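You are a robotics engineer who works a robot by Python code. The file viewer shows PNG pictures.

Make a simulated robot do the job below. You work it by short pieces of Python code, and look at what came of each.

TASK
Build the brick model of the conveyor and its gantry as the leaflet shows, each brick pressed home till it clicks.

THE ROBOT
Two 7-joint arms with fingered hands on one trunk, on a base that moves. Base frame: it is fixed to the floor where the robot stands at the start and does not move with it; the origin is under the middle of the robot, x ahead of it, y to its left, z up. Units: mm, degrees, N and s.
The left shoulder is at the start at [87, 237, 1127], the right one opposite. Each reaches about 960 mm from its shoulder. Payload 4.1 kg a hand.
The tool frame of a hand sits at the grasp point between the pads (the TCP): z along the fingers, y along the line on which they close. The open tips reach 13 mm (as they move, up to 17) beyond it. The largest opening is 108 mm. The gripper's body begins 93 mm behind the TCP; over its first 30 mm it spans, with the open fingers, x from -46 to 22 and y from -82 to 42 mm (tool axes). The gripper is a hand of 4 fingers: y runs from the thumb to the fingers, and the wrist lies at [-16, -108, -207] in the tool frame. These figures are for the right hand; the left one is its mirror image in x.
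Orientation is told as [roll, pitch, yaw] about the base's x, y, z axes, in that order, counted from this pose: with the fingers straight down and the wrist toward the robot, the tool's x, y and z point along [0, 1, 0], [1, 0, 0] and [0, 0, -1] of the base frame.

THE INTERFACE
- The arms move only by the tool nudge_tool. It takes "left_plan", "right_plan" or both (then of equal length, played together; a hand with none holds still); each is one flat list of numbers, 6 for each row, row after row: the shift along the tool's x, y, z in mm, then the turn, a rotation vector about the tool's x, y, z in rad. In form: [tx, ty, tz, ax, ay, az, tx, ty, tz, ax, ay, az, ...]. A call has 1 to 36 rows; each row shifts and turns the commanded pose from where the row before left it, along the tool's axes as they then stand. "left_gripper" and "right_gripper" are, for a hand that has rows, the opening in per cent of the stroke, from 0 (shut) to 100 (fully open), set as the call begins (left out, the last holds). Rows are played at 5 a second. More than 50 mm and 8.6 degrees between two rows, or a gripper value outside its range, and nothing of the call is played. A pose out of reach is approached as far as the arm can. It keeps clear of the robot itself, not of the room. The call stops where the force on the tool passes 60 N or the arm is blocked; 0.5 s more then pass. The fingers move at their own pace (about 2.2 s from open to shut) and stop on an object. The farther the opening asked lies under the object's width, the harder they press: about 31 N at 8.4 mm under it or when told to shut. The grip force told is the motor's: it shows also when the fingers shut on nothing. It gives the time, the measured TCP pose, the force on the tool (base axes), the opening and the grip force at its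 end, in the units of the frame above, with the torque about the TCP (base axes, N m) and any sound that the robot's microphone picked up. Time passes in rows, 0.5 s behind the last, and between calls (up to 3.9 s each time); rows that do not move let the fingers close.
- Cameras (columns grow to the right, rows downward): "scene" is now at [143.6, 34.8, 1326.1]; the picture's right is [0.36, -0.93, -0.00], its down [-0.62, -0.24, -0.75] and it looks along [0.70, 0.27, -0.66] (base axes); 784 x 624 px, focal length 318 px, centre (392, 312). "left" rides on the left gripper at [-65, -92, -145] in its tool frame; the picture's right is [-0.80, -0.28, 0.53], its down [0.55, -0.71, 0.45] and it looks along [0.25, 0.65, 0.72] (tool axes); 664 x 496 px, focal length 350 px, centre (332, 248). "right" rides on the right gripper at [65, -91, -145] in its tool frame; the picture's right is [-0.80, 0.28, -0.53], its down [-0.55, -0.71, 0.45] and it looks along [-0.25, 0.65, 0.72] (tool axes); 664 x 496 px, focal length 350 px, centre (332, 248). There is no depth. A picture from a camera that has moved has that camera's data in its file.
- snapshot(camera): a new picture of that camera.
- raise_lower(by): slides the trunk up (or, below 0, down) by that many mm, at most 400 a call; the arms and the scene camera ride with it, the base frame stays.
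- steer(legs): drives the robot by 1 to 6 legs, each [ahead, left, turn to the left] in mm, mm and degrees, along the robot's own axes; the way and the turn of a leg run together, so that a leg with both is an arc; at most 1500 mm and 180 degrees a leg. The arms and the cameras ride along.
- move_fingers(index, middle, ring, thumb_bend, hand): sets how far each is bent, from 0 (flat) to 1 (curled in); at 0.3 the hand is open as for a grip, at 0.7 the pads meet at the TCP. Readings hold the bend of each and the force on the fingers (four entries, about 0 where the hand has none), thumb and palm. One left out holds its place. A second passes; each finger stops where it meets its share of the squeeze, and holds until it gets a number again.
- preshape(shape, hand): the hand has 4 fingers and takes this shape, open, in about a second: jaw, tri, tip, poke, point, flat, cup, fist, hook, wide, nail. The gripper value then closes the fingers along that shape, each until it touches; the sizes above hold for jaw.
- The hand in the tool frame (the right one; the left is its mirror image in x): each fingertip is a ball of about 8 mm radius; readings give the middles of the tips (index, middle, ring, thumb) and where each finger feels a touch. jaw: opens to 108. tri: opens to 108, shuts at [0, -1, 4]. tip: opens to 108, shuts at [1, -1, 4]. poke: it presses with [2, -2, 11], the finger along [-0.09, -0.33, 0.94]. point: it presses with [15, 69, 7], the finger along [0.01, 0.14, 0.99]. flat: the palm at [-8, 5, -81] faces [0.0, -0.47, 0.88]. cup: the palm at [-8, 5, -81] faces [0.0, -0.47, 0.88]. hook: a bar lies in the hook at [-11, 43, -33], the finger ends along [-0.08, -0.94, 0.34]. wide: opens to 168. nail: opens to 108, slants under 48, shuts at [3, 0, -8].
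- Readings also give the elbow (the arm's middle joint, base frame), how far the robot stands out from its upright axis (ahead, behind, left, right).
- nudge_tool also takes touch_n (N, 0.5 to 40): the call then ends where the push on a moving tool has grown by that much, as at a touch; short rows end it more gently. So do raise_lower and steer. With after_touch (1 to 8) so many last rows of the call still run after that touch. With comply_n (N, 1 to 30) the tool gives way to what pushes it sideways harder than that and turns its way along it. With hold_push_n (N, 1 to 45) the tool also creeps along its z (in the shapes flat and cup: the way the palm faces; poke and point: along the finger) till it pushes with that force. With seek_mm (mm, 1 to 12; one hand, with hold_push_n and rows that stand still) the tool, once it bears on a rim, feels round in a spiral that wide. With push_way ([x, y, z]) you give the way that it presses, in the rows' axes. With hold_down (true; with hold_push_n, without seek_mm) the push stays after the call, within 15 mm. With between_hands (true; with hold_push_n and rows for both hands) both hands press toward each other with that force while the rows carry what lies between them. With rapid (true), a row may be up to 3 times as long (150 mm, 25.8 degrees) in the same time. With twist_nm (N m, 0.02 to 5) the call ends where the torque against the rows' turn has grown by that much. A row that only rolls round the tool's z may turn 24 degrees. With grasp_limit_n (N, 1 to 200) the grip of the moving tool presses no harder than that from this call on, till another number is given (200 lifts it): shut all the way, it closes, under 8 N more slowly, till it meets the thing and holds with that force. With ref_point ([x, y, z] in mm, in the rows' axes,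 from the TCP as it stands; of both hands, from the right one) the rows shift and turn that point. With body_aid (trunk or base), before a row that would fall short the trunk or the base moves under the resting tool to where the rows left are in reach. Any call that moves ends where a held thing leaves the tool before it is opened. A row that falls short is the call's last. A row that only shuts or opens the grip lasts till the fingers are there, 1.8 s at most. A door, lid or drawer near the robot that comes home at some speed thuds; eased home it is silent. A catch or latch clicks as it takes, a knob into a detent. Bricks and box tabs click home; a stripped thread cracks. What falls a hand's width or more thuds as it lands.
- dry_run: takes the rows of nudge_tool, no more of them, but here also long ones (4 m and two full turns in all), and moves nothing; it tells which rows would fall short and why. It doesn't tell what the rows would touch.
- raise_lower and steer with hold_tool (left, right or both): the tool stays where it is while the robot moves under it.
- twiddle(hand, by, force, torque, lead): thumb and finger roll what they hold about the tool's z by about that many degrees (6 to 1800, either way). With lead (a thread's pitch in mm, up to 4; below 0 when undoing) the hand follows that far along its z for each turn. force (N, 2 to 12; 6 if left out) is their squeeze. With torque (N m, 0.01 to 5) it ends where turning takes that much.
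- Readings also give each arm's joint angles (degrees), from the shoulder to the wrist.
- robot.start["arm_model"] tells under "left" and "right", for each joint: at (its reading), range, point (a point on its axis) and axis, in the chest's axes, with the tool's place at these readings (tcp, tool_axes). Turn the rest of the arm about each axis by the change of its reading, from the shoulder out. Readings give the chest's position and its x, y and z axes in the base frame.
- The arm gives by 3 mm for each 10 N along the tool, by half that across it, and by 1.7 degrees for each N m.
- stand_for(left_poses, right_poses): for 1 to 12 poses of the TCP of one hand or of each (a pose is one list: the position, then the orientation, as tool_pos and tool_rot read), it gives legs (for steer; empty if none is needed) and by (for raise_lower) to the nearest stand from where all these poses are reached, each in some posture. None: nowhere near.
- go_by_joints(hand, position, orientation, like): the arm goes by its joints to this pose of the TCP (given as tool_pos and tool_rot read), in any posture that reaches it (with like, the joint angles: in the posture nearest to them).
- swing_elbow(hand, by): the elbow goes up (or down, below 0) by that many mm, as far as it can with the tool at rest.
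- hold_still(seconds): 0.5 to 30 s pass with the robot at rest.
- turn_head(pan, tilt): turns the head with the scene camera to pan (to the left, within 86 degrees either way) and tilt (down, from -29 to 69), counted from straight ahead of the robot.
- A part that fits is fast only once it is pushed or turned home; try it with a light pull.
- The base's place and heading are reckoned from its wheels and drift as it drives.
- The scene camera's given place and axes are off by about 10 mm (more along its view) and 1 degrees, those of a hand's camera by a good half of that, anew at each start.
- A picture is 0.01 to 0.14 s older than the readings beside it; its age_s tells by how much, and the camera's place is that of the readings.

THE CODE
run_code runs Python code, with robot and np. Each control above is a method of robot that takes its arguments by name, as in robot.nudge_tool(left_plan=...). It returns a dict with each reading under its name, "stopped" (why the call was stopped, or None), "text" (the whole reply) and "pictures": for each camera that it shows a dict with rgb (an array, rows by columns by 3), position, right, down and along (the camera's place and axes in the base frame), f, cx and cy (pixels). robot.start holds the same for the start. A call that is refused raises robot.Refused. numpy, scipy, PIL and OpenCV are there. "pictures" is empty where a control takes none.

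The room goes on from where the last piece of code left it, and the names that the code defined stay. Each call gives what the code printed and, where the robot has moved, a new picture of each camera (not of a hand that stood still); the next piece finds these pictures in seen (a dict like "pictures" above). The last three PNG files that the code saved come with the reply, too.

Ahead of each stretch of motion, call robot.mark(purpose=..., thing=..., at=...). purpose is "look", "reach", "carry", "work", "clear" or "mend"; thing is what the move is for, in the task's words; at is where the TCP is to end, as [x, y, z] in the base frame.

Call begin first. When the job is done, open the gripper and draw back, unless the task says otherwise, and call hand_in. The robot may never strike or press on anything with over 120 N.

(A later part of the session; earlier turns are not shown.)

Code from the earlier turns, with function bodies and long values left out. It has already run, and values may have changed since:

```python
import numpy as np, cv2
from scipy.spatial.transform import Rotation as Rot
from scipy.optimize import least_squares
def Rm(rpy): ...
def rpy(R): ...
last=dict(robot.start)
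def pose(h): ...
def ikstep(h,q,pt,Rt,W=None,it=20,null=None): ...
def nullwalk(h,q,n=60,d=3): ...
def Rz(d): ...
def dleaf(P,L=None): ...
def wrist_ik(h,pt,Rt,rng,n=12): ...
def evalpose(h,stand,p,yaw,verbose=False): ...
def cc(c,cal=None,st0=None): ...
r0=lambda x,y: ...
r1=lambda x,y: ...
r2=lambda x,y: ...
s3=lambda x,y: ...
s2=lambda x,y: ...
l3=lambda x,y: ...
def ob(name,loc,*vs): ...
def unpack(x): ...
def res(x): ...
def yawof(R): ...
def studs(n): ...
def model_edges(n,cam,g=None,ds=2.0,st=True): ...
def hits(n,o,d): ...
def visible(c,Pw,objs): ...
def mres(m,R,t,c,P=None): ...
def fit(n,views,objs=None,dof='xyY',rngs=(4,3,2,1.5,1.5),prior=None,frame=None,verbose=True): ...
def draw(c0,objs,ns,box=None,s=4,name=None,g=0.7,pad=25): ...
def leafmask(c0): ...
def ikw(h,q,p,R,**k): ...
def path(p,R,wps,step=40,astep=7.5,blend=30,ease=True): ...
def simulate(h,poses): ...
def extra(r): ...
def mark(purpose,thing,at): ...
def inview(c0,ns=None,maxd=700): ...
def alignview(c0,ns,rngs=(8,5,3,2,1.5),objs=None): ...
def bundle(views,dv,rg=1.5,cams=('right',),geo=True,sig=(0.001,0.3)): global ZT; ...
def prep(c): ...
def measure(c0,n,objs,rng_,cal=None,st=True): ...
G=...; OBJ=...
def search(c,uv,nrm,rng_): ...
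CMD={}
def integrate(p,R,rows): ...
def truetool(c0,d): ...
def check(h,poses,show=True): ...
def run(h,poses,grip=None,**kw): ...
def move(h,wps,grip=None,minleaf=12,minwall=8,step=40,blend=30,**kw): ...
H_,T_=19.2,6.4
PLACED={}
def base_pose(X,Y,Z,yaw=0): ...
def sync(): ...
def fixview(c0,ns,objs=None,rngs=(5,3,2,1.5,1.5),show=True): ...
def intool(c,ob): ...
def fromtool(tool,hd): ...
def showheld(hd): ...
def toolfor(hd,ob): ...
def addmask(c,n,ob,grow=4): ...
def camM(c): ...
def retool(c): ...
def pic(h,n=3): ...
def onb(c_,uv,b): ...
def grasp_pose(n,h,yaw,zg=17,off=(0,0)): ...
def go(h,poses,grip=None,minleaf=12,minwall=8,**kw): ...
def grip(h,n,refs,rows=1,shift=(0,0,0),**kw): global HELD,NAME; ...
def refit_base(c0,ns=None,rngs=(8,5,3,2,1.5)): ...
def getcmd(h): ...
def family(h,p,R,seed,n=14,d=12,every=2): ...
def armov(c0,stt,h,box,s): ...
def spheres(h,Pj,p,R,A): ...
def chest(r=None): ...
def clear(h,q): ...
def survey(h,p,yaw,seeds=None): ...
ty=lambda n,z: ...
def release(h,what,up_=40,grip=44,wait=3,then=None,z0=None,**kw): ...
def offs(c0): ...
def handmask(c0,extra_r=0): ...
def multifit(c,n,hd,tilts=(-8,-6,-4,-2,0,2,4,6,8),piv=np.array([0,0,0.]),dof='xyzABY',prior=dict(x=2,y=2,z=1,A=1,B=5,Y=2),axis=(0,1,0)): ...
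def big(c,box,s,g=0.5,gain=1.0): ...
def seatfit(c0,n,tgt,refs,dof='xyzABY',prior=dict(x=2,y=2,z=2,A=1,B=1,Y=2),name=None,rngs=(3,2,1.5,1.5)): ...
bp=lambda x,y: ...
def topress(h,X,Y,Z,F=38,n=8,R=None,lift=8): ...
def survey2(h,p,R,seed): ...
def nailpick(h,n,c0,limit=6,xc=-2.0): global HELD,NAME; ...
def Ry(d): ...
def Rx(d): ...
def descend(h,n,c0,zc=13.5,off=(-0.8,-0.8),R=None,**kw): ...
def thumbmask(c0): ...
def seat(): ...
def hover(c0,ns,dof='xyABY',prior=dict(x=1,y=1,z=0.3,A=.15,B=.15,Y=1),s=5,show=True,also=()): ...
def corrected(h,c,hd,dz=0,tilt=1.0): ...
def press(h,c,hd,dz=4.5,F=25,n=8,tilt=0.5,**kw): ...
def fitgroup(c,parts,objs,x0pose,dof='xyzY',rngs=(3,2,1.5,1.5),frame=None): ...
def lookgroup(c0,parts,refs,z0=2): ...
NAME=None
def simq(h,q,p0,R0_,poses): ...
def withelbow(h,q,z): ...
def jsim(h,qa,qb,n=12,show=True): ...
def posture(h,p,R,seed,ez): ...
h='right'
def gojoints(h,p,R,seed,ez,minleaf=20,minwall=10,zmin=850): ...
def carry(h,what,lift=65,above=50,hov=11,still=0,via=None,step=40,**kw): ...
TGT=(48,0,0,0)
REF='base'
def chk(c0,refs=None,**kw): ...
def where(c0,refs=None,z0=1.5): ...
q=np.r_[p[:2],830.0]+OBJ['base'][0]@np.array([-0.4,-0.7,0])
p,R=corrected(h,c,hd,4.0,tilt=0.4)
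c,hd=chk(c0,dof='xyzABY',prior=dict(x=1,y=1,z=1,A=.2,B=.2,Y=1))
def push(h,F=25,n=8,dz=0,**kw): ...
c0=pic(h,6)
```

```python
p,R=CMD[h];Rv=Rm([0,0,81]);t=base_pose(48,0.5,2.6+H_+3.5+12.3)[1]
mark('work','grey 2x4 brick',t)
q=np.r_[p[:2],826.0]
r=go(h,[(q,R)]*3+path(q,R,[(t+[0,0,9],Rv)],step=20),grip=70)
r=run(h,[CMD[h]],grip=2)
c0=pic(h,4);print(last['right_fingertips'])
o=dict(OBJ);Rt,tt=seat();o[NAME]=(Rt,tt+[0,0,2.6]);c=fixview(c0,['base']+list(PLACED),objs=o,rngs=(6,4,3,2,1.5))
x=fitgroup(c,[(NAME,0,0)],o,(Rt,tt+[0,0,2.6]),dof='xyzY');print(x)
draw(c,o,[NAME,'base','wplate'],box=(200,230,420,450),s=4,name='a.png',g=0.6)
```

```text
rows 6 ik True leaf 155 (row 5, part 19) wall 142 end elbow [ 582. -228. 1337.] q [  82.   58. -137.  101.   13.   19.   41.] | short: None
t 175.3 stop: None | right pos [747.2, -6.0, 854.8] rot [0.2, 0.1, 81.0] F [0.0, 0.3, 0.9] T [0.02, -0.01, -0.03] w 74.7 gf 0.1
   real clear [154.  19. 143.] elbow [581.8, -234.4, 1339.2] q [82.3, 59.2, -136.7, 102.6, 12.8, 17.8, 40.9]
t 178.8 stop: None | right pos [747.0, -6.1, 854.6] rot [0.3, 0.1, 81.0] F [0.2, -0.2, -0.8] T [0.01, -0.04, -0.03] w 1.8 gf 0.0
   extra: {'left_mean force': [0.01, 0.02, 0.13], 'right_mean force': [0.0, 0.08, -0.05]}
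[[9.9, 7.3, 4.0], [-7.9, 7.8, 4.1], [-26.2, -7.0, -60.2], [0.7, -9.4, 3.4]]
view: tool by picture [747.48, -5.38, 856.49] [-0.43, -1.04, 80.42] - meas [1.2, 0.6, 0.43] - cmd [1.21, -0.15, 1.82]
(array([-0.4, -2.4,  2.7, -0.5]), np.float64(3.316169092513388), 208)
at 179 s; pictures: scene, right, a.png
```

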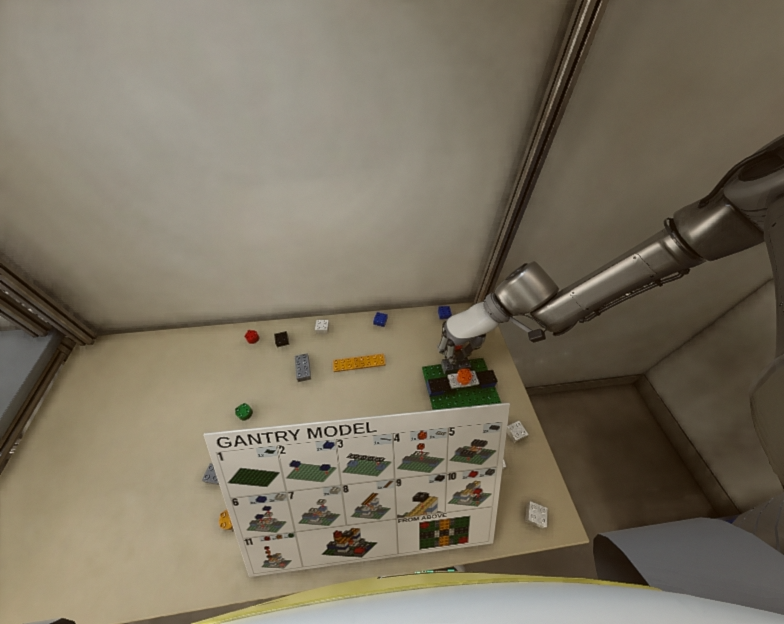

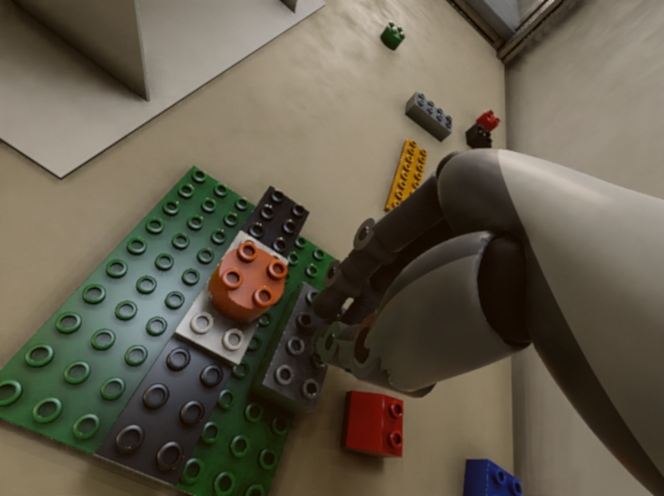

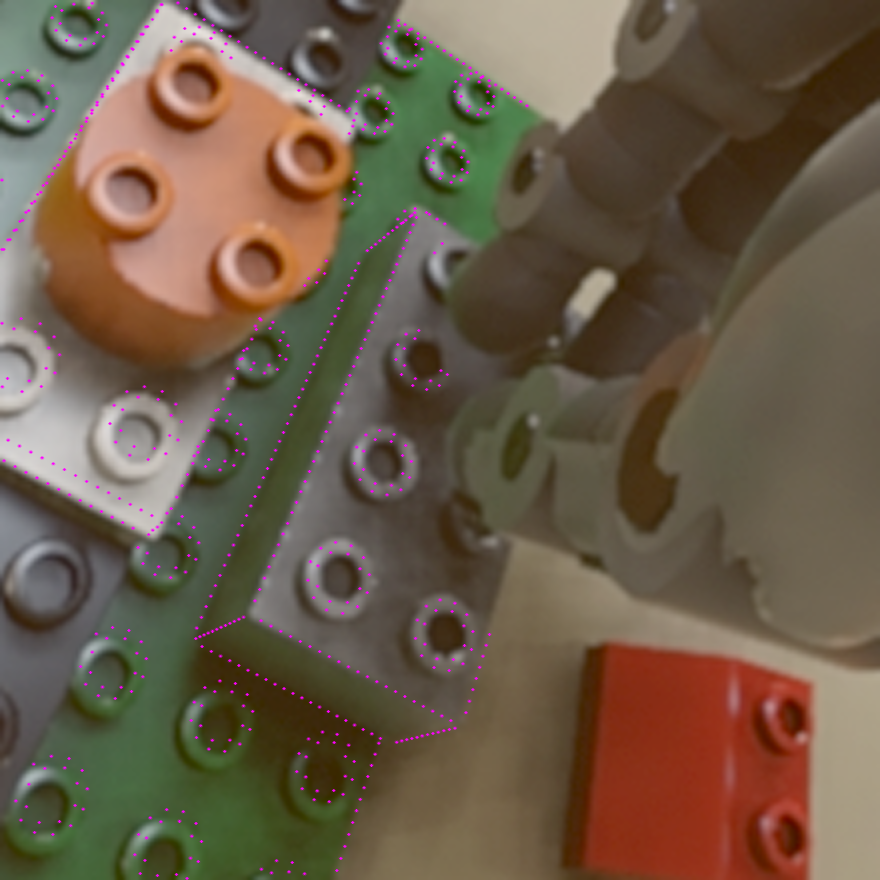

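```python
def basefit(c0,extra={},rngs=(8,6,4,3,2,1.5),starts=((0,0,0),(2,0,0),(-2,0,0),(0,2,0),(0,-2,0),(0,0,2),(0,0,-2))):
    """planar fit of the whole model with the camera as read; best of several starts"""
    cc_=cc(c0);Rb,tb=OBJ['base'];ns=['base']+list(PLACED);best=None
    o=dict(OBJ);o.update(extra)
    def ps(x,n):
        R=Rz(x[2])@Rb;t=tb+[x[0],x[1],0]
        if n=='base':return R,t
        X,Y,Z,yw=PLACED[n];return R@Rz(yw),t+R@np.array([X,Y,G['TB']+Z])
    for s0 in starts:
        x=np.array(s0,float)
        for rg in (4,3,2,1.5):
            for n in ns:o[n]=ps(x,n)
            ms=[(n,measure(c0,n,o,rg)) for n in ns];ms=[m for m in ms if m[1] is not None and len(m[1]['w'])]
            s=least_squares(lambda x:np.concatenate([mres(m,*ps(x,n),cc_) for n,m in ms]),x,loss='cauchy',f_scale=0.15*rg+0.1);x=s.x
        rr=np.concatenate([mres(m,*ps(x,n),cc_)/m['w'] for n,m in ms]);q=(np.abs(rr)<0.7).sum()/sum(m['nvis'] for n,m in ms)
        if best is None or q>best[0]:best=(q,x)
    print('basefit inl %.2f'%best[0],best[1].round(2).tolist());OBJ['base']=ps(best[1],'base');sync()
Rt,tt=seat();basefit(c0,extra={NAME:(Rt,tt+[0,0,2.6])})
HELD=intool(c0,(seat()[0],seat()[1]+[0,0,2.6]));refit_base(c0,rngs=(3,2,1.5,1.5))
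o=dict(OBJ);Rt,tt=seat();o[NAME]=(Rt,tt+[0,0,2.6]);c=fixview(c0,['base']+list(PLACED),objs=o,rngs=(3,2,1.5))
x=fitgroup(c,[(NAME,0,0)],o,(Rt,tt+[0,0,2.6]),dof='xyzY');print(x)
draw(c,o,[NAME,'base','wplate'],box=(200,230,420,450),s=4,name='a.png',g=0.6)
```

```text
basefit inl 0.58 [-1.84, -3.25, 0.6]
base moved [0.21, -0.19, 0.0] turn -0.20 now [697.1  -1.8 801.8] -8.38
view: tool by picture [746.59, -6.07, 855.37] [-0.05, -0.11, 81.02] - meas [0.31, -0.09, -0.69] - cmd [0.32, -0.84, 0.69]
(array([ 0.1,  0.1,  0.8, -0. ]), np.float64(3.457055637039742), 207)
at 179 s; pictures: a.png
```

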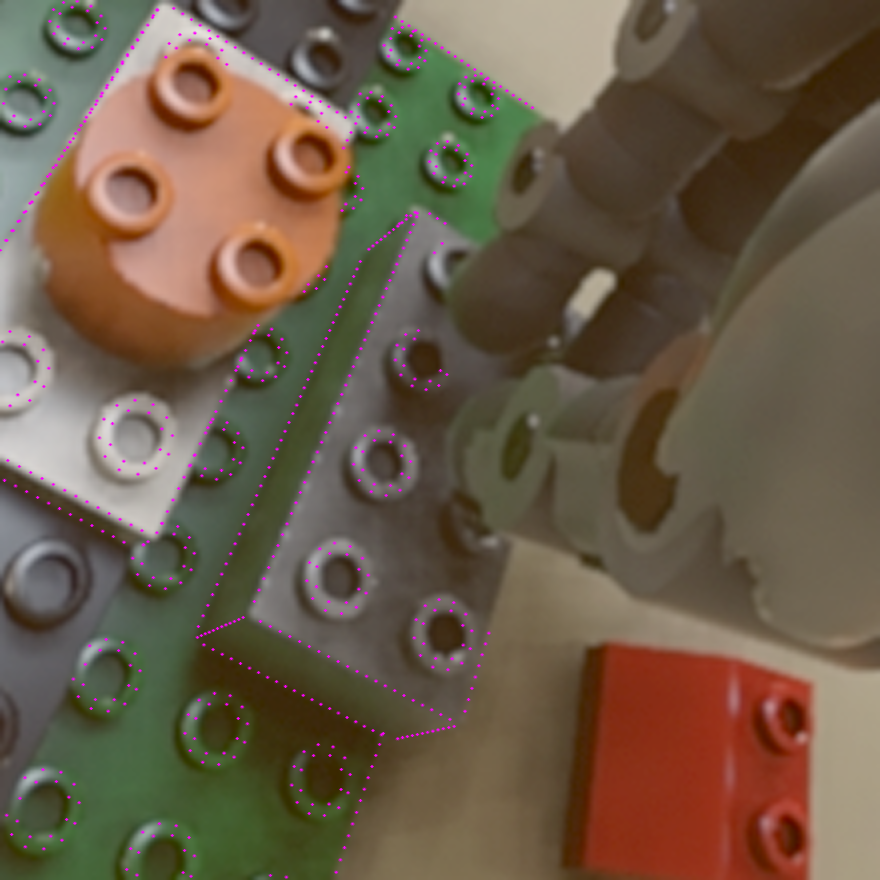

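```python
p,R=CMD[h];t=base_pose(48,-1.0,3.4+H_+3.5+12.3)[1]+R@np.array([-0.9,0,0])
last.pop('heard',None)
r=run(h,[(t+[0,0,4],R)]*10,hold_push_n=43);CMD[h]=getcmd(h);print(r.get('heard'),r['right_fingertips'])
```

```text
t 181.3 stop: None | right pos [746.8, -7.0, 841.5] rot [0.0, -0.7, 81.1] F [-6.3, -3.1, 42.6] T [0.26, -0.02, 0.05] w 1.8 gf 0.2
   extra: {'left_mean force': [-0.12, 0.19, 0.05], 'right_mean force': [-3.66, 0.12, 34.1], 'right_touch': [[5.8, 8.1, 11.0], [-10.0, 7.2, 12.2], None, [-6.2, -13.9, 12.9]], 'heard': 'click'}
click [[9.0, 5.5, 2.6], [-8.1, 8.9, 3.4], [-26.2, -7.0, -60.2], [-0.1, -10.9, 4.3]]
at 181 s; pictures: scene, right
```

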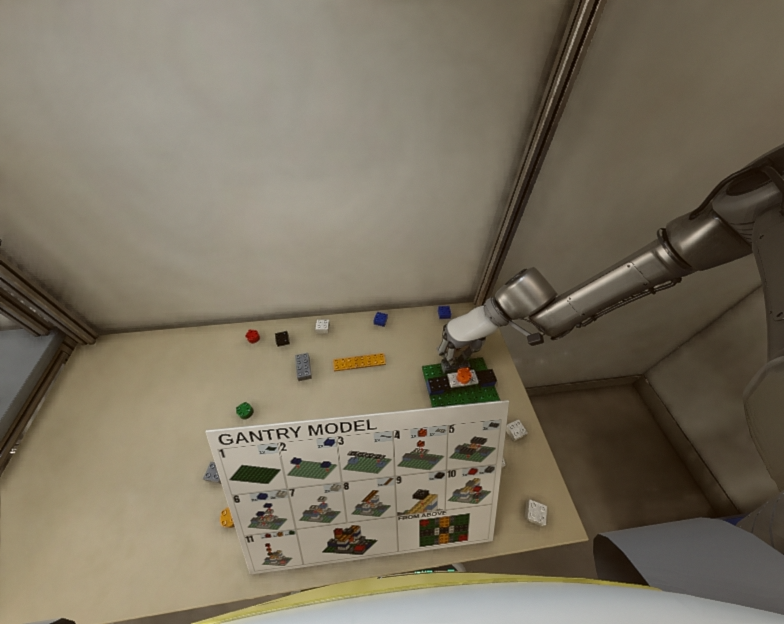

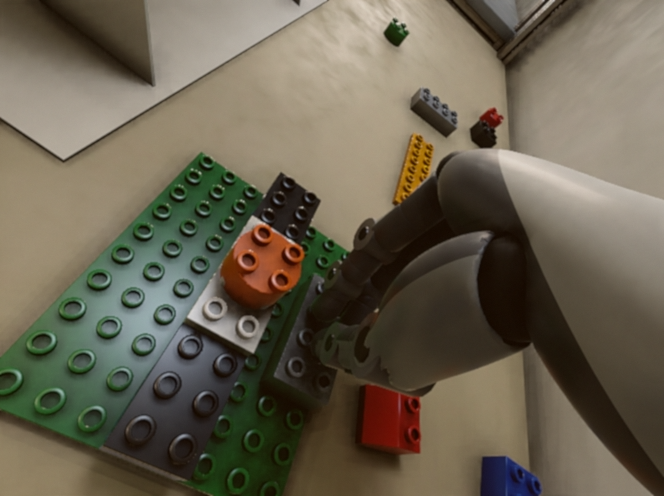

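```python
c0=pic(h,4);ch=where(c0,z0=0.5)
PLACED['greyB']=TGT;sync();NAME=None
def reach(h,n,yaw,what,lift=45,hov=55,grip=48,unload=None,wait=0,via=None,R=None,zg=17,**kw):
    p0,R0_=CMD[h];pm=pose(h)[0];q=np.r_[p0[:2],max(p0[2],pm[2]+1.5) if unload is None else unload]
    p,Rg=grasp_pose(n,h,yaw,zg=zg);Rg=Rg if R is None else R;mark('reach',what,p)
    first=[(q,R0_)]*max(wait,1 if q[2]-p0[2]>3 else 0)
    return go(h,first+path(q,R0_,[(q+[0,0,lift],R0_)]+(via or [])+[(p+[0,0,hov],Rg)],blend=25),grip=grip,**kw)
def look(h,ns=None,maxd=330,rngs=(8,6,4,3,2,1.5),s=2):
    c0=pic(h,4);ns=ns or [n for n in inview(c0,maxd=maxd) if n not in PLACED and n!='base']
    for n in ns:fit(n,[c0],rngs=rngs)
    draw(c0,OBJ,ns,box=(0,0,664,496),s=s,name='b.png');return c0
r=reach(h,'greyA',-4.5,'grey 2x4 brick',lift=50,hov=50,grip=78,minleaf=30)
c0=look(h)
```

```text
view: tool by picture [745.67, -8.31, 841.53] [-0.15, -0.97, 81.1] - meas [0.14, -0.53, -0.53] - cmd [-0.77, 1.94, 17.53]
   z [-0.06] cost 0.019
   xyzY [-0.02, -0.04, 0.0, -0.02] cost 0.018
   zAB [0.12, 0.12, -0.17] cost 0.018
rows 15 ik True leaf 40 (row 14, part 12) wall 126 end elbow [ 668.   14. 1139.] q [ 63.  12. -93.  96.  23. -81. 103.] | short: None
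t 184.8 stop: None | right pos [855.5, 346.7, 869.1] rot [-0.3, 0.2, -4.5] F [-0.6, -0.9, -0.9] T [-0.01, 0.03, -0.02] w 83.4 gf 0.0
   real clear [ 37.  12. 129.] elbow [674.9, 7.4, 1137.7] q [63.6, 12.3, -93.6, 97.2, 22.9, -82.2, 103.8]
black moved {'x': 0.42, 'y': -1.12, 'Y': -1.37} at [950.4, 384.7, 801.77] yaw -0.8 inl 0.71 n 198
greyA moved {'x': -1.02, 'y': -0.64, 'Y': 1.85} at [852.24, 345.3, 801.77] yaw -3.6 inl 0.69 n 318
red moved {'x': -0.91, 'y': -1.62, 'Y': 2.53} at [980.07, 456.11, 801.77] yaw -29.7 inl 0.61 n 162
whiteD moved {'x': -1.08, 'y': -0.52, 'Y': 1.66} at [957.93, 279.24, 801.77] yaw -16.2 inl 0.60 n 71
yplate moved {'x': -1.35, 'y': 0.67, 'Y': 0.02} at [827.46, 212.55, 801.77] yaw -9.2 inl 0.67 n 204
at 185 s; pictures: scene, right, a.png, b.png
```

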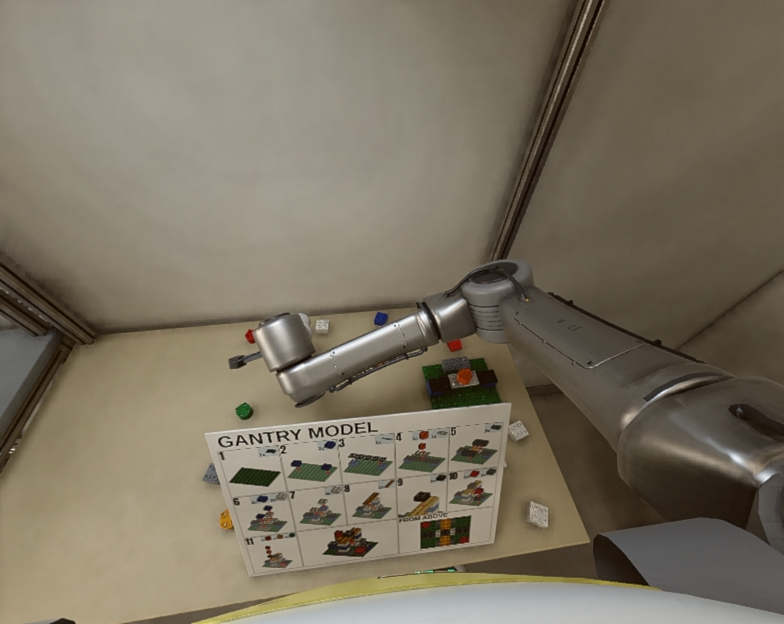

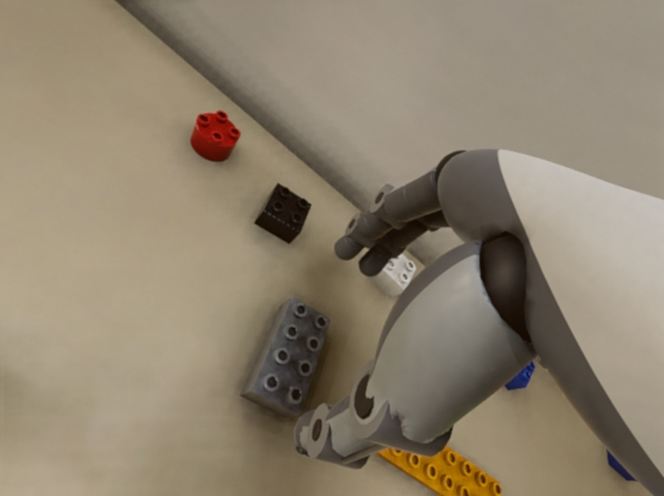

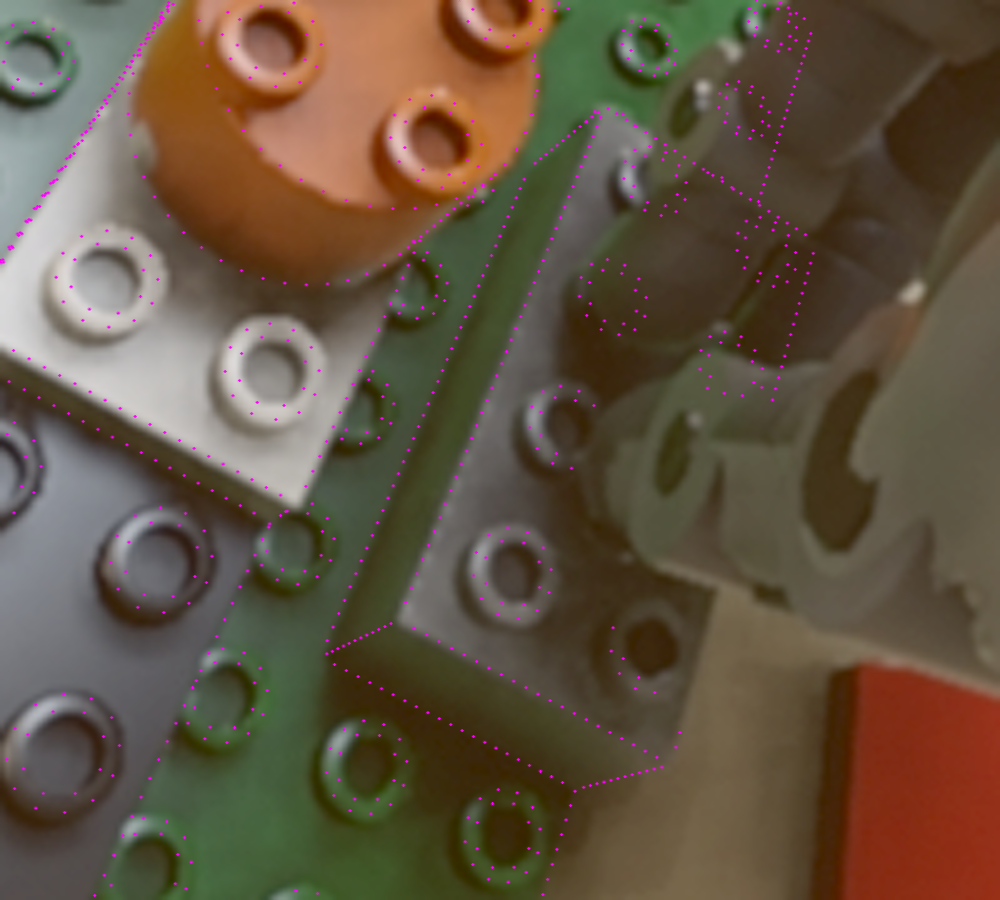

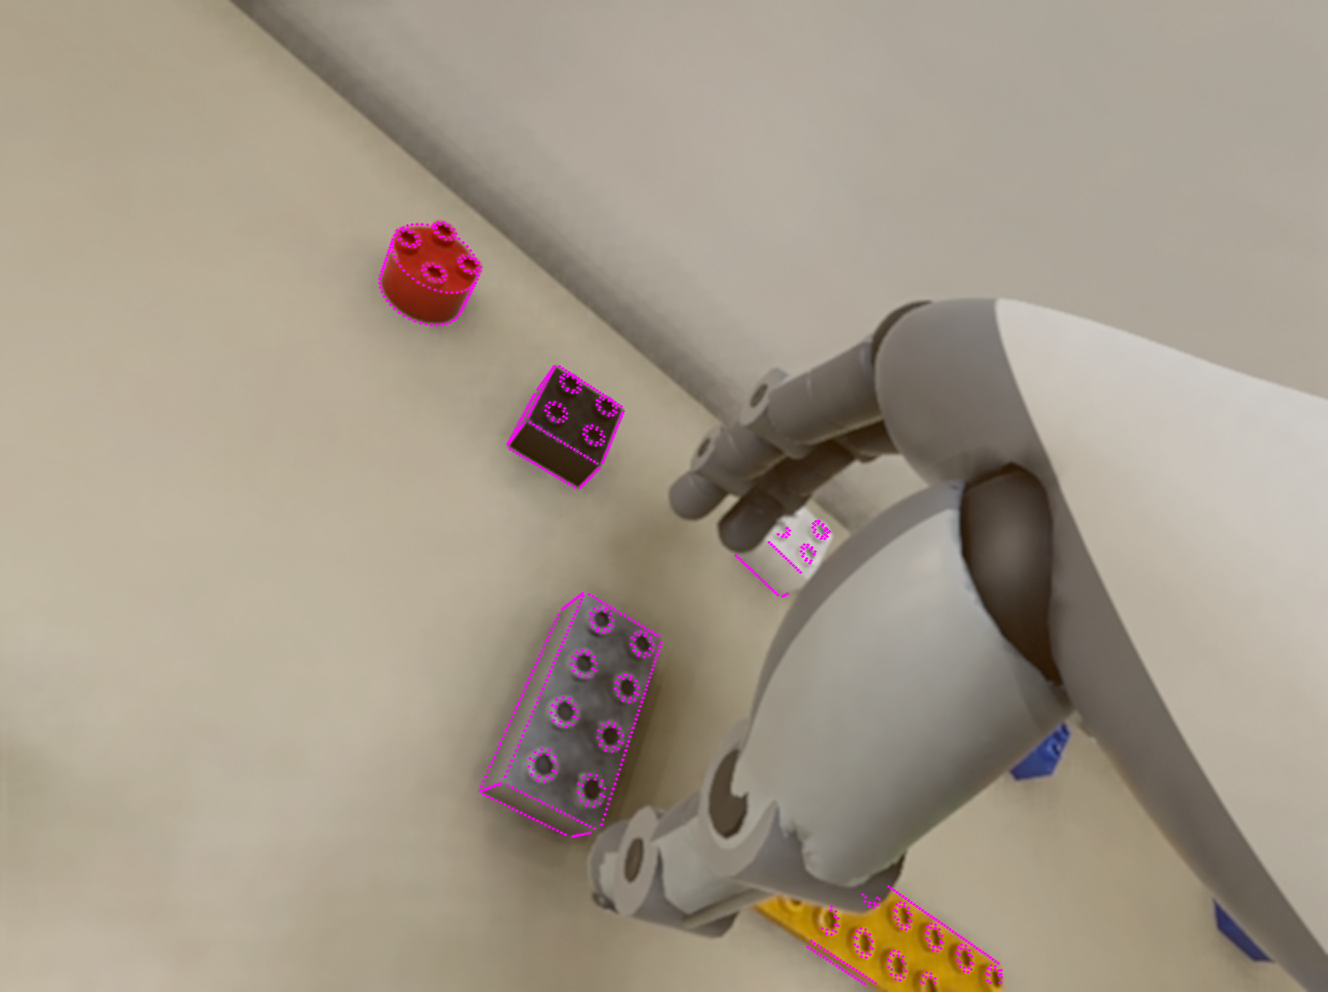

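```python
def alignR(c0,yaw,Rl=None):
    R=Rm([0,0,yaw]) if Rl is None else Rl
    return R@Rot.from_rotvec(0.5*Rot.from_matrix(c0['tool'][1].T@c0['cmd'][1]).as_rotvec()).as_matrix()
r=descend(h,'greyA',c0,zc=16.3,off=(-1.8,-0.4),R=alignR(c0,yawof(OBJ['greyA'][0])),minleaf=22)
c=grip(h,'greyA',None,rows=3)
print(last['right_fingertips'],last['right_touch'],last['right_finger forces'])
```

```text
rows 4 ik True leaf 35 (row 3, part 4) wall 126 end elbow [ 661.   20. 1117.] q [ 60.  10. -97.  90.  19. -76. 104.] | short: None
t 186.1 stop: None | right pos [852.9, 348.4, 821.0] rot [0.0, 0.1, -3.5] F [-1.0, 0.2, 0.0] T [0.0, 0.01, -0.01] w 83.4 gf 0.0
   real clear [ 37.   4. 130.] elbow [661.6, 18.3, 1120.1] q [60.2, 10.6, -97.0, 91.2, 19.0, -76.7, 104.4]
t 188.2 stop: None | right pos [853.0, 348.3, 821.1] rot [0.0, 0.2, -3.4] F [0.5, -0.5, 0.7] T [-0.01, 0.0, 0.02] w 53.4 gf 30.4
   extra: {'left_mean force': [0.17, 0.04, 0.01], 'right_mean force': [-0.26, 0.15, -0.08], 'right_touch': [[9.4, 28.2, 4.7], [-10.0, 27.8, 3.6], None, [-4.2, -34.4, 2.8]]}
greyA moved {'x': -3.76, 'y': 0.84, 'Y': -0.14} at [848.48, 346.15, 801.77] yaw -3.8 inl 0.61 n 218
held at [-2.07, -2.85, 19.86] turn z,y,x [90.26, -0.09, -0.1]
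[[8.6, 32.7, 4.2], [-10.2, 32.7, 3.8], [-27.1, -7.1, -65.3], [-4.3, -39.1, 2.3]] [[9.4, 28.2, 4.7], [-10.0, 27.8, 3.6], None, [-4.2, -34.4, 2.8]] [14.5, 13.8, 0.0, 0.0, 28.4, 0.1]
at 188 s; pictures: scene, right, b.png
```

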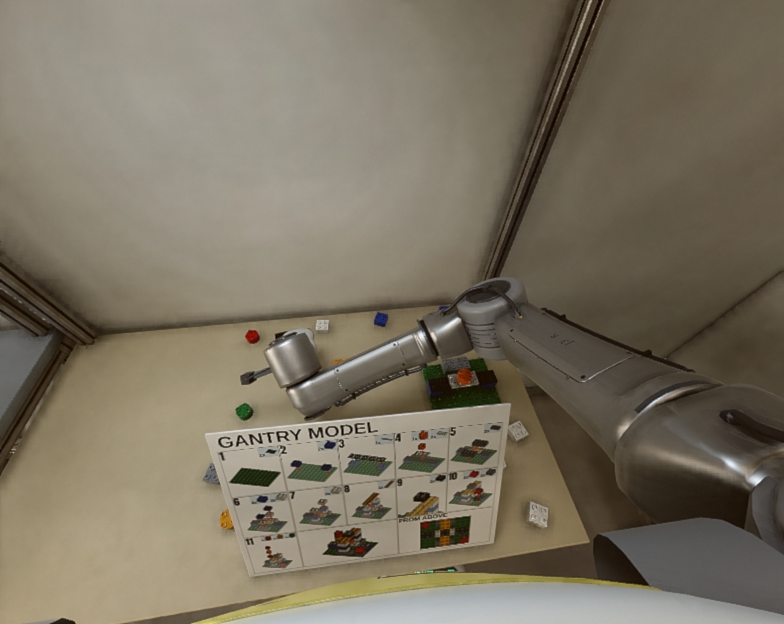

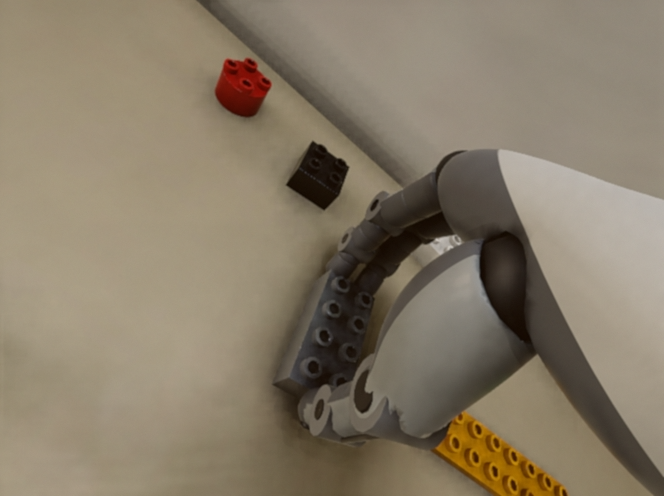

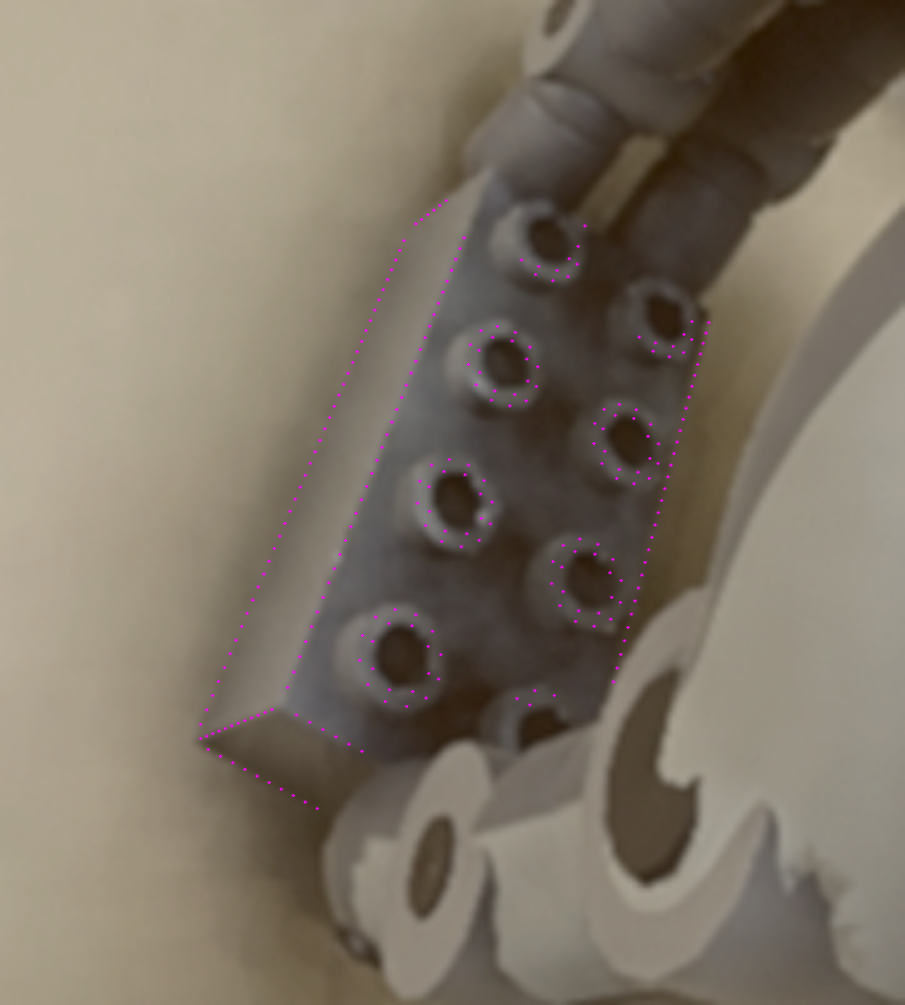

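```python
TGT=(-48,0,0,90)
r=carry(h,'grey 2x4 brick',lift=60,above=60,hov=11,minleaf=22)
c0=pic(h,6);basefit(c0,extra={NAME:fromtool(c0['tool'],HELD)});refit_base(c0,rngs=(3,2,1.5,1.5));c,hd=chk(c0,dof='xyzABY',prior=dict(x=1,y=1,z=1,A=.2,B=.2,Y=1))
```

```text
target [648.    8.3 827.9] [ 0.1  0.1 81.9]
rows 16 ik True leaf 17 (row 10, part 19) wall 128 end elbow [ 528. -270. 1313.] q [  72.   67. -132.  115.    4.    7.   38.] | short: None
Traceback (most recent call last):
  File "code110", line 3, in <module>
    r=carry(h,'grey 2x4 brick',lift=60,above=60,hov=11,minleaf=22)
  File "code97", line 7, in carry
    return go(h,[(p0,R0_)]*still+path(p0,R0_,wps,step=step,blend=25),**kw)
  File "code35", line 15, in go
    if l<minleaf or w<minwall or s:raise Exception('not moved: %s %s %s'%(l,w,s))
                                   ^^^^^^^^^^^^^^^^^^^^^^^^^^^^^^^^^^^^^^^^^^^^^^
Exception: not moved: 16.743742183828388 127.79197016325753 None
at 188 s; pictures: scene
```

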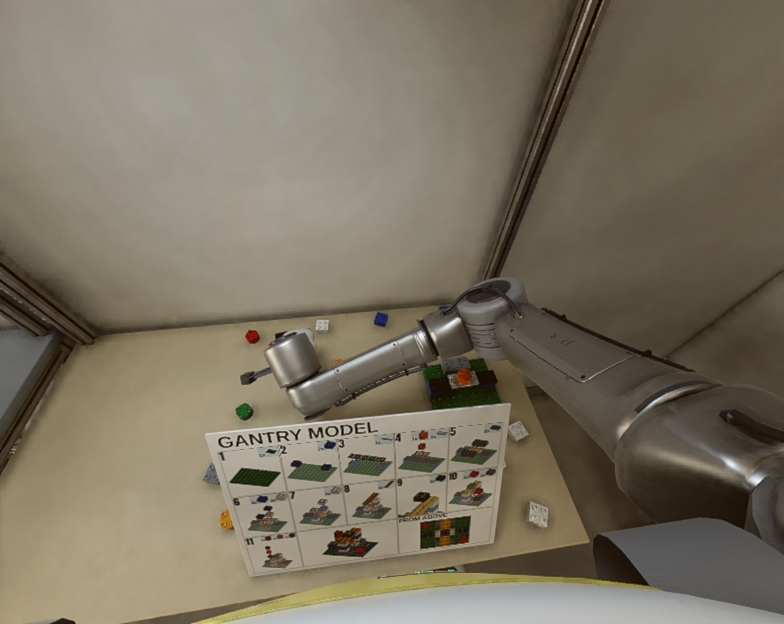

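```python
r=carry(h,'grey 2x4 brick',lift=55,above=60,hov=11,minleaf=28,via=[(np.array([765,110,892.]),Rm([0,0,58]))])
c0=pic(h,6);basefit(c0,extra={NAME:fromtool(c0['tool'],HELD)});refit_base(c0,rngs=(3,2,1.5,1.5));c,hd=chk(c0,dof='xyzABY',prior=dict(x=1,y=1,z=1,A=.2,B=.2,Y=1))
```

```text
target [648.    8.3 827.9] [ 0.1  0.1 81.9]
rows 16 ik True leaf 38 (row 2, part 12) wall 128 end elbow [ 530. -269. 1315.] q [  73.   67. -133.  116.    9.    6.   34.] | short: None
t 191.9 stop: None | right pos [649.7, 8.7, 837.8] rot [0.4, 0.3, 81.8] F [0.1, -0.5, -0.1] T [0.0, -0.03, 0.0] w 48.3 gf 31.1
   extra: {'right_touch': [[10.3, 27.4, 4.2], [-9.0, 27.7, 3.9], None, [-4.5, -35.9, 3.8]]}
   real clear [ 87.  21. 240.] elbow [529.5, -270.8, 1316.5] q [73.4, 66.6, -133.4, 116.8, 11.4, 4.9, 31.5]
basefit inl 0.55 [0.43, 1.75, 0.15]
base moved [0.29, -0.59, 0.0] turn -0.05 now [697.8  -0.7 801.8] -8.28
view: tool by picture [648.84, 9.0, 836.74] [0.31, 0.14, 81.74] - meas [0.86, -0.3, -1.61] - cmd [0.81, 0.69, -2.19]
greyA moved {'x': 0.44, 'y': -1.14, 'z': -0.11, 'A': 0.52, 'B': 0.04, 'Y': -0.85} at [649.75, 4.7, 816.99] yaw 82.3 inl 0.71 n 274
held at [-1.62, -4.08, 19.75] turn z,y,x [89.41, -0.06, 0.42]
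piece - seat (model axes): [-0.36, -1.61, 8.92] turn [-0.56, 0.26, 0.62]
   z free: [-0.41, -1.66, 9.03]
at 192 s; pictures: scene, right, a.png
```

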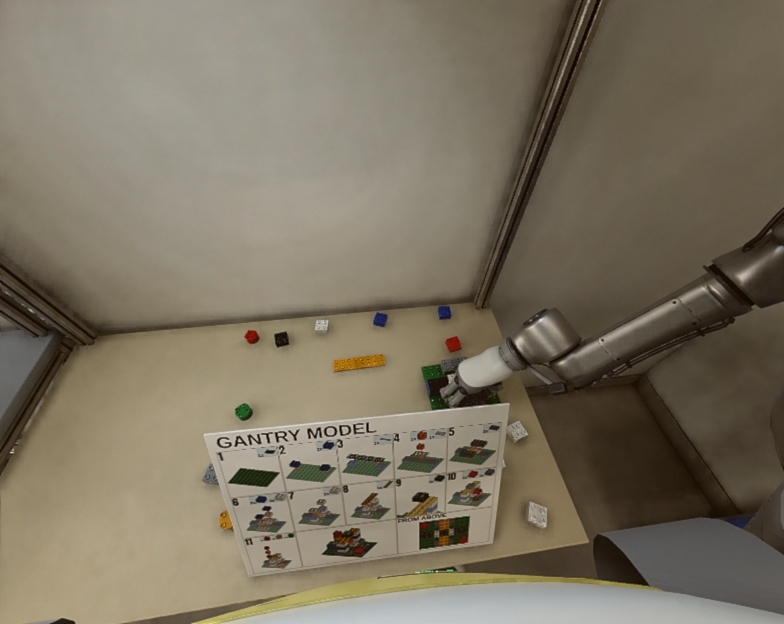

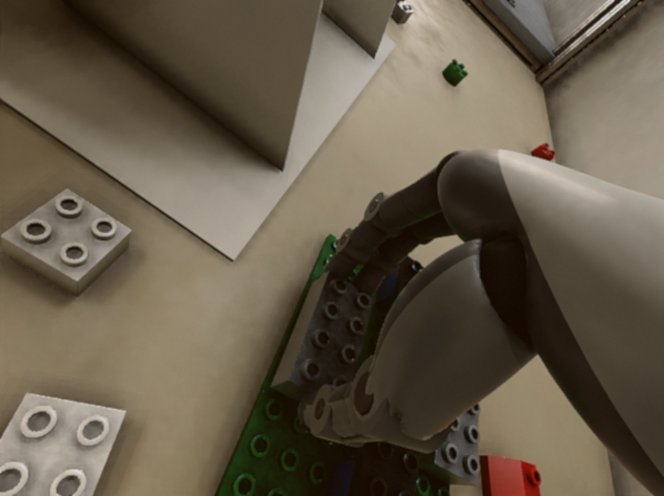

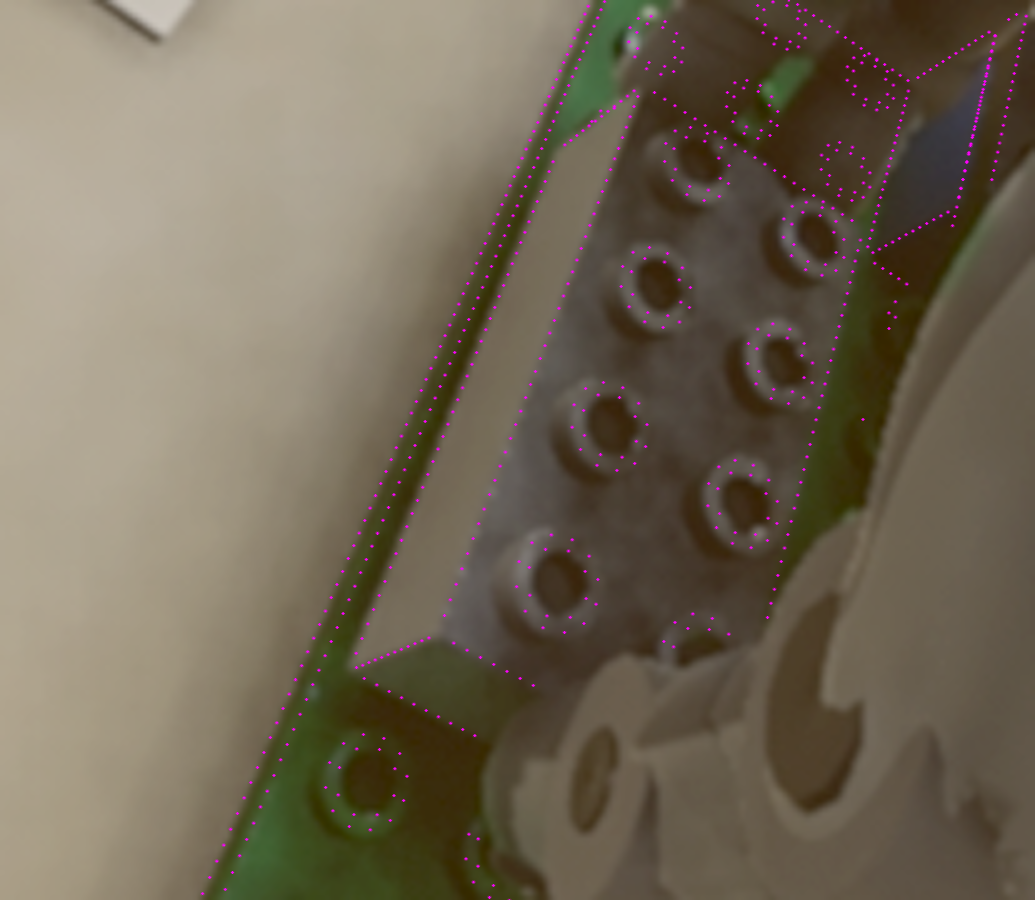

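```python
FINE=dict(dof='xyzABY',prior=dict(x=1,y=1,z=1,A=.2,B=.2,Y=1))
def settle(h,c,hd,dz=5.0,tilt=0.5,refs=None,**kw):
    global HELD
    HELD=hd;p,R=corrected(h,c,hd,dz,tilt=tilt);r=run(h,[(p,R)]);c0=pic(h,6)
    return chk(c0,refs,**{**FINE,**kw})
mark('work','grey 2x4 brick',toolfor(hd,seat())[0])
c,hd=settle(h,c,hd,5.0)
```

```text
t 192.7 stop: None | right pos [649.1, 9.4, 832.8] rot [0.2, -0.2, 81.2] F [-0.9, -0.1, 0.0] T [0.01, 0.03, -0.04] w 48.3 gf 30.7
   extra: {'right_touch': [[10.0, 27.4, 4.2], [-8.3, 28.3, 3.6], None, [-3.4, -35.7, 3.5]]}
view: tool by picture [649.17, 9.38, 833.4] [0.29, -0.3, 81.23] - meas [0.18, -0.02, 0.39] - cmd [0.56, -0.39, -1.62]
greyA moved {'x': 0.02, 'y': -0.03, 'z': -0.06, 'A': 0.01, 'B': 0.02, 'Y': 0.02} at [650.04, 5.18, 813.68] yaw 81.8 inl 0.68 n 272
held at [-1.6, -4.11, 19.69] turn z,y,x [89.42, -0.04, 0.43]
piece - seat (model axes): [-0.14, -1.09, 5.61] turn [-0.13, 0.25, 0.09]
   z free: [-0.16, -1.12, 5.68]
at 193 s; pictures: scene, right, a.png
```

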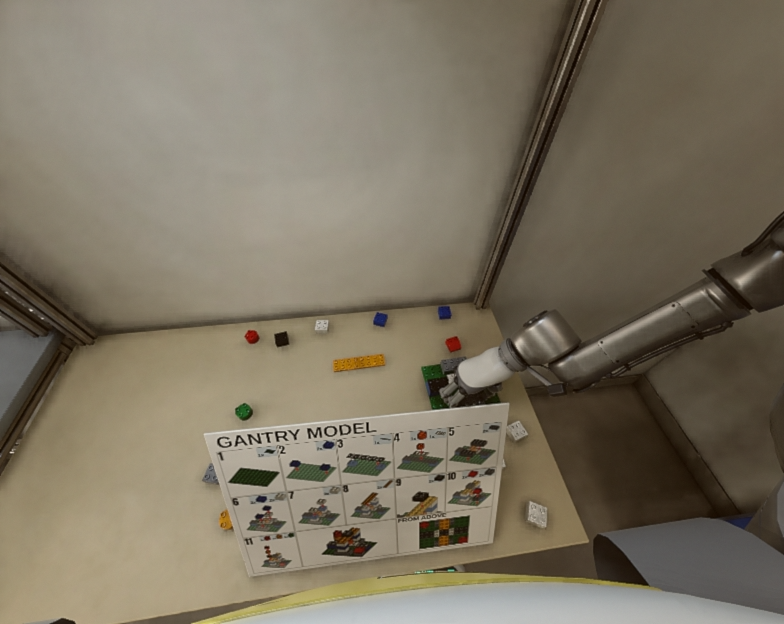

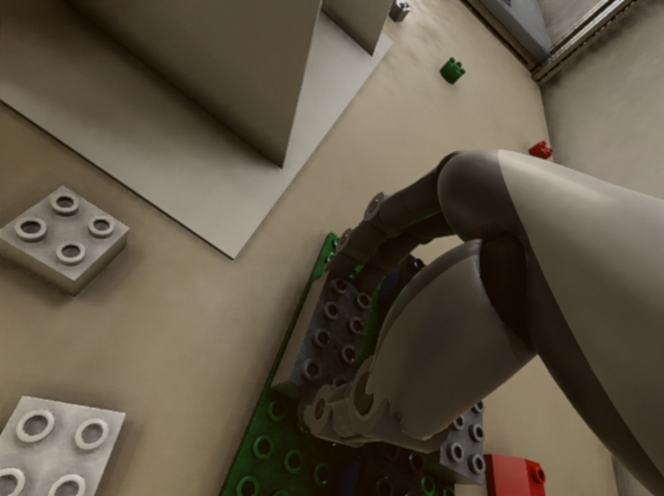

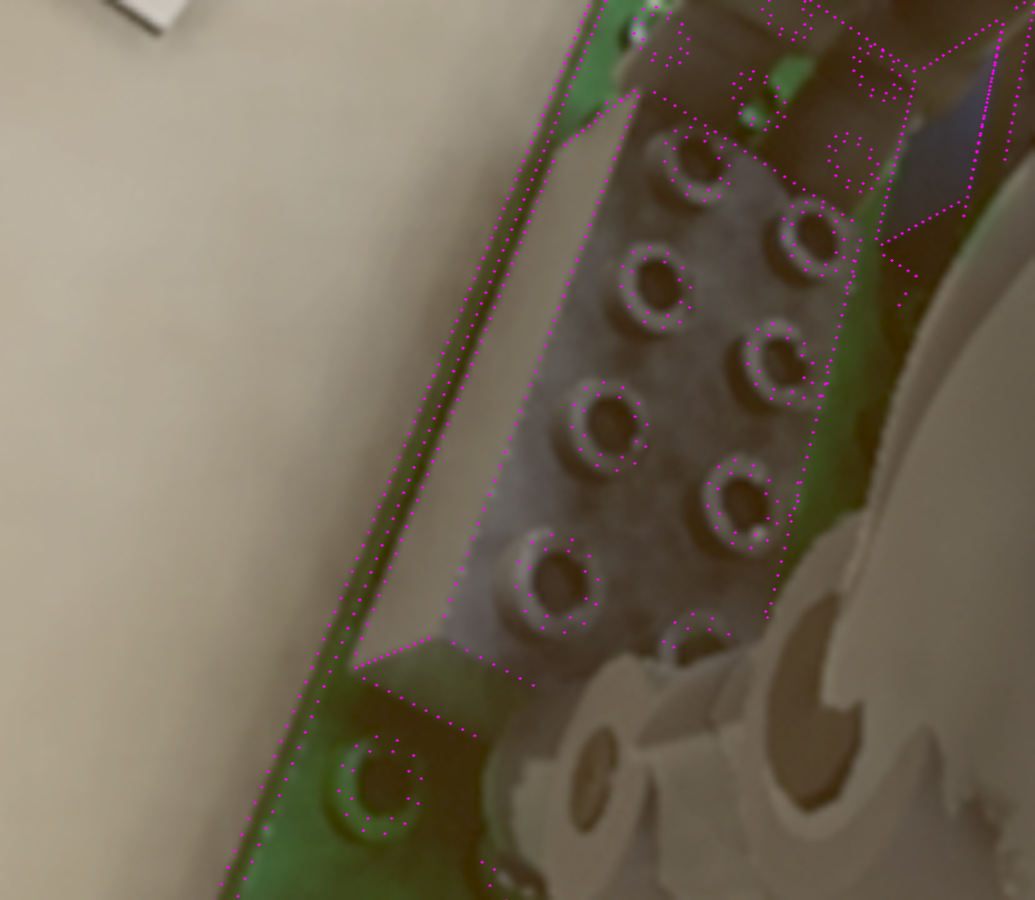

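```python
def err(c,hd):
    Rt,tt=seat();Rn,tn=fromtool(c['tool'],hd);Rb=OBJ[REF][0]
    return Rb.T@(tn-tt),np.degrees(Rot.from_matrix(Rn@Rt.T).as_rotvec())[2]
c,hd=settle(h,c,hd,4.6)
e,a=err(c,hd)
if np.abs(e[:2]).max()<0.5 and abs(a)<0.5:
    r=push(h,42,9);print(r['right_fingertips'])
    c0=pic(h,6);ch=where(c0)
```

```text
t 193.4 stop: None | right pos [649.3, 10.9, 832.7] rot [-0.2, -0.1, 81.3] F [0.1, 0.8, 0.0] T [0.04, 0.01, 0.02] w 48.3 gf 30.6
   extra: {'right_touch': [[10.5, 26.9, 4.4], [-9.3, 28.4, 3.8], None, [-3.8, -36.0, 3.0]]}
view: tool by picture [652.78, 11.16, 828.74] [-0.8, -0.33, 81.22] - meas [1.55, 1.45, -2.67] - cmd [3.92, 0.35, -5.27]
greyA moved {'x': 0.02, 'y': -0.03, 'z': -0.06, 'A': 0.01, 'B': 0.02, 'Y': 0.0} at [654.0, 6.88, 809.11] yaw 81.8 inl 0.69 n 266
held at [-1.58, -4.15, 19.63] turn z,y,x [89.43, -0.03, 0.44]
piece - seat (model axes): [3.53, 1.17, 1.04] turn [-0.12, -0.83, 0.07]
   z free: [3.51, 1.14, 1.09]
at 193 s; pictures: scene, a.png
```

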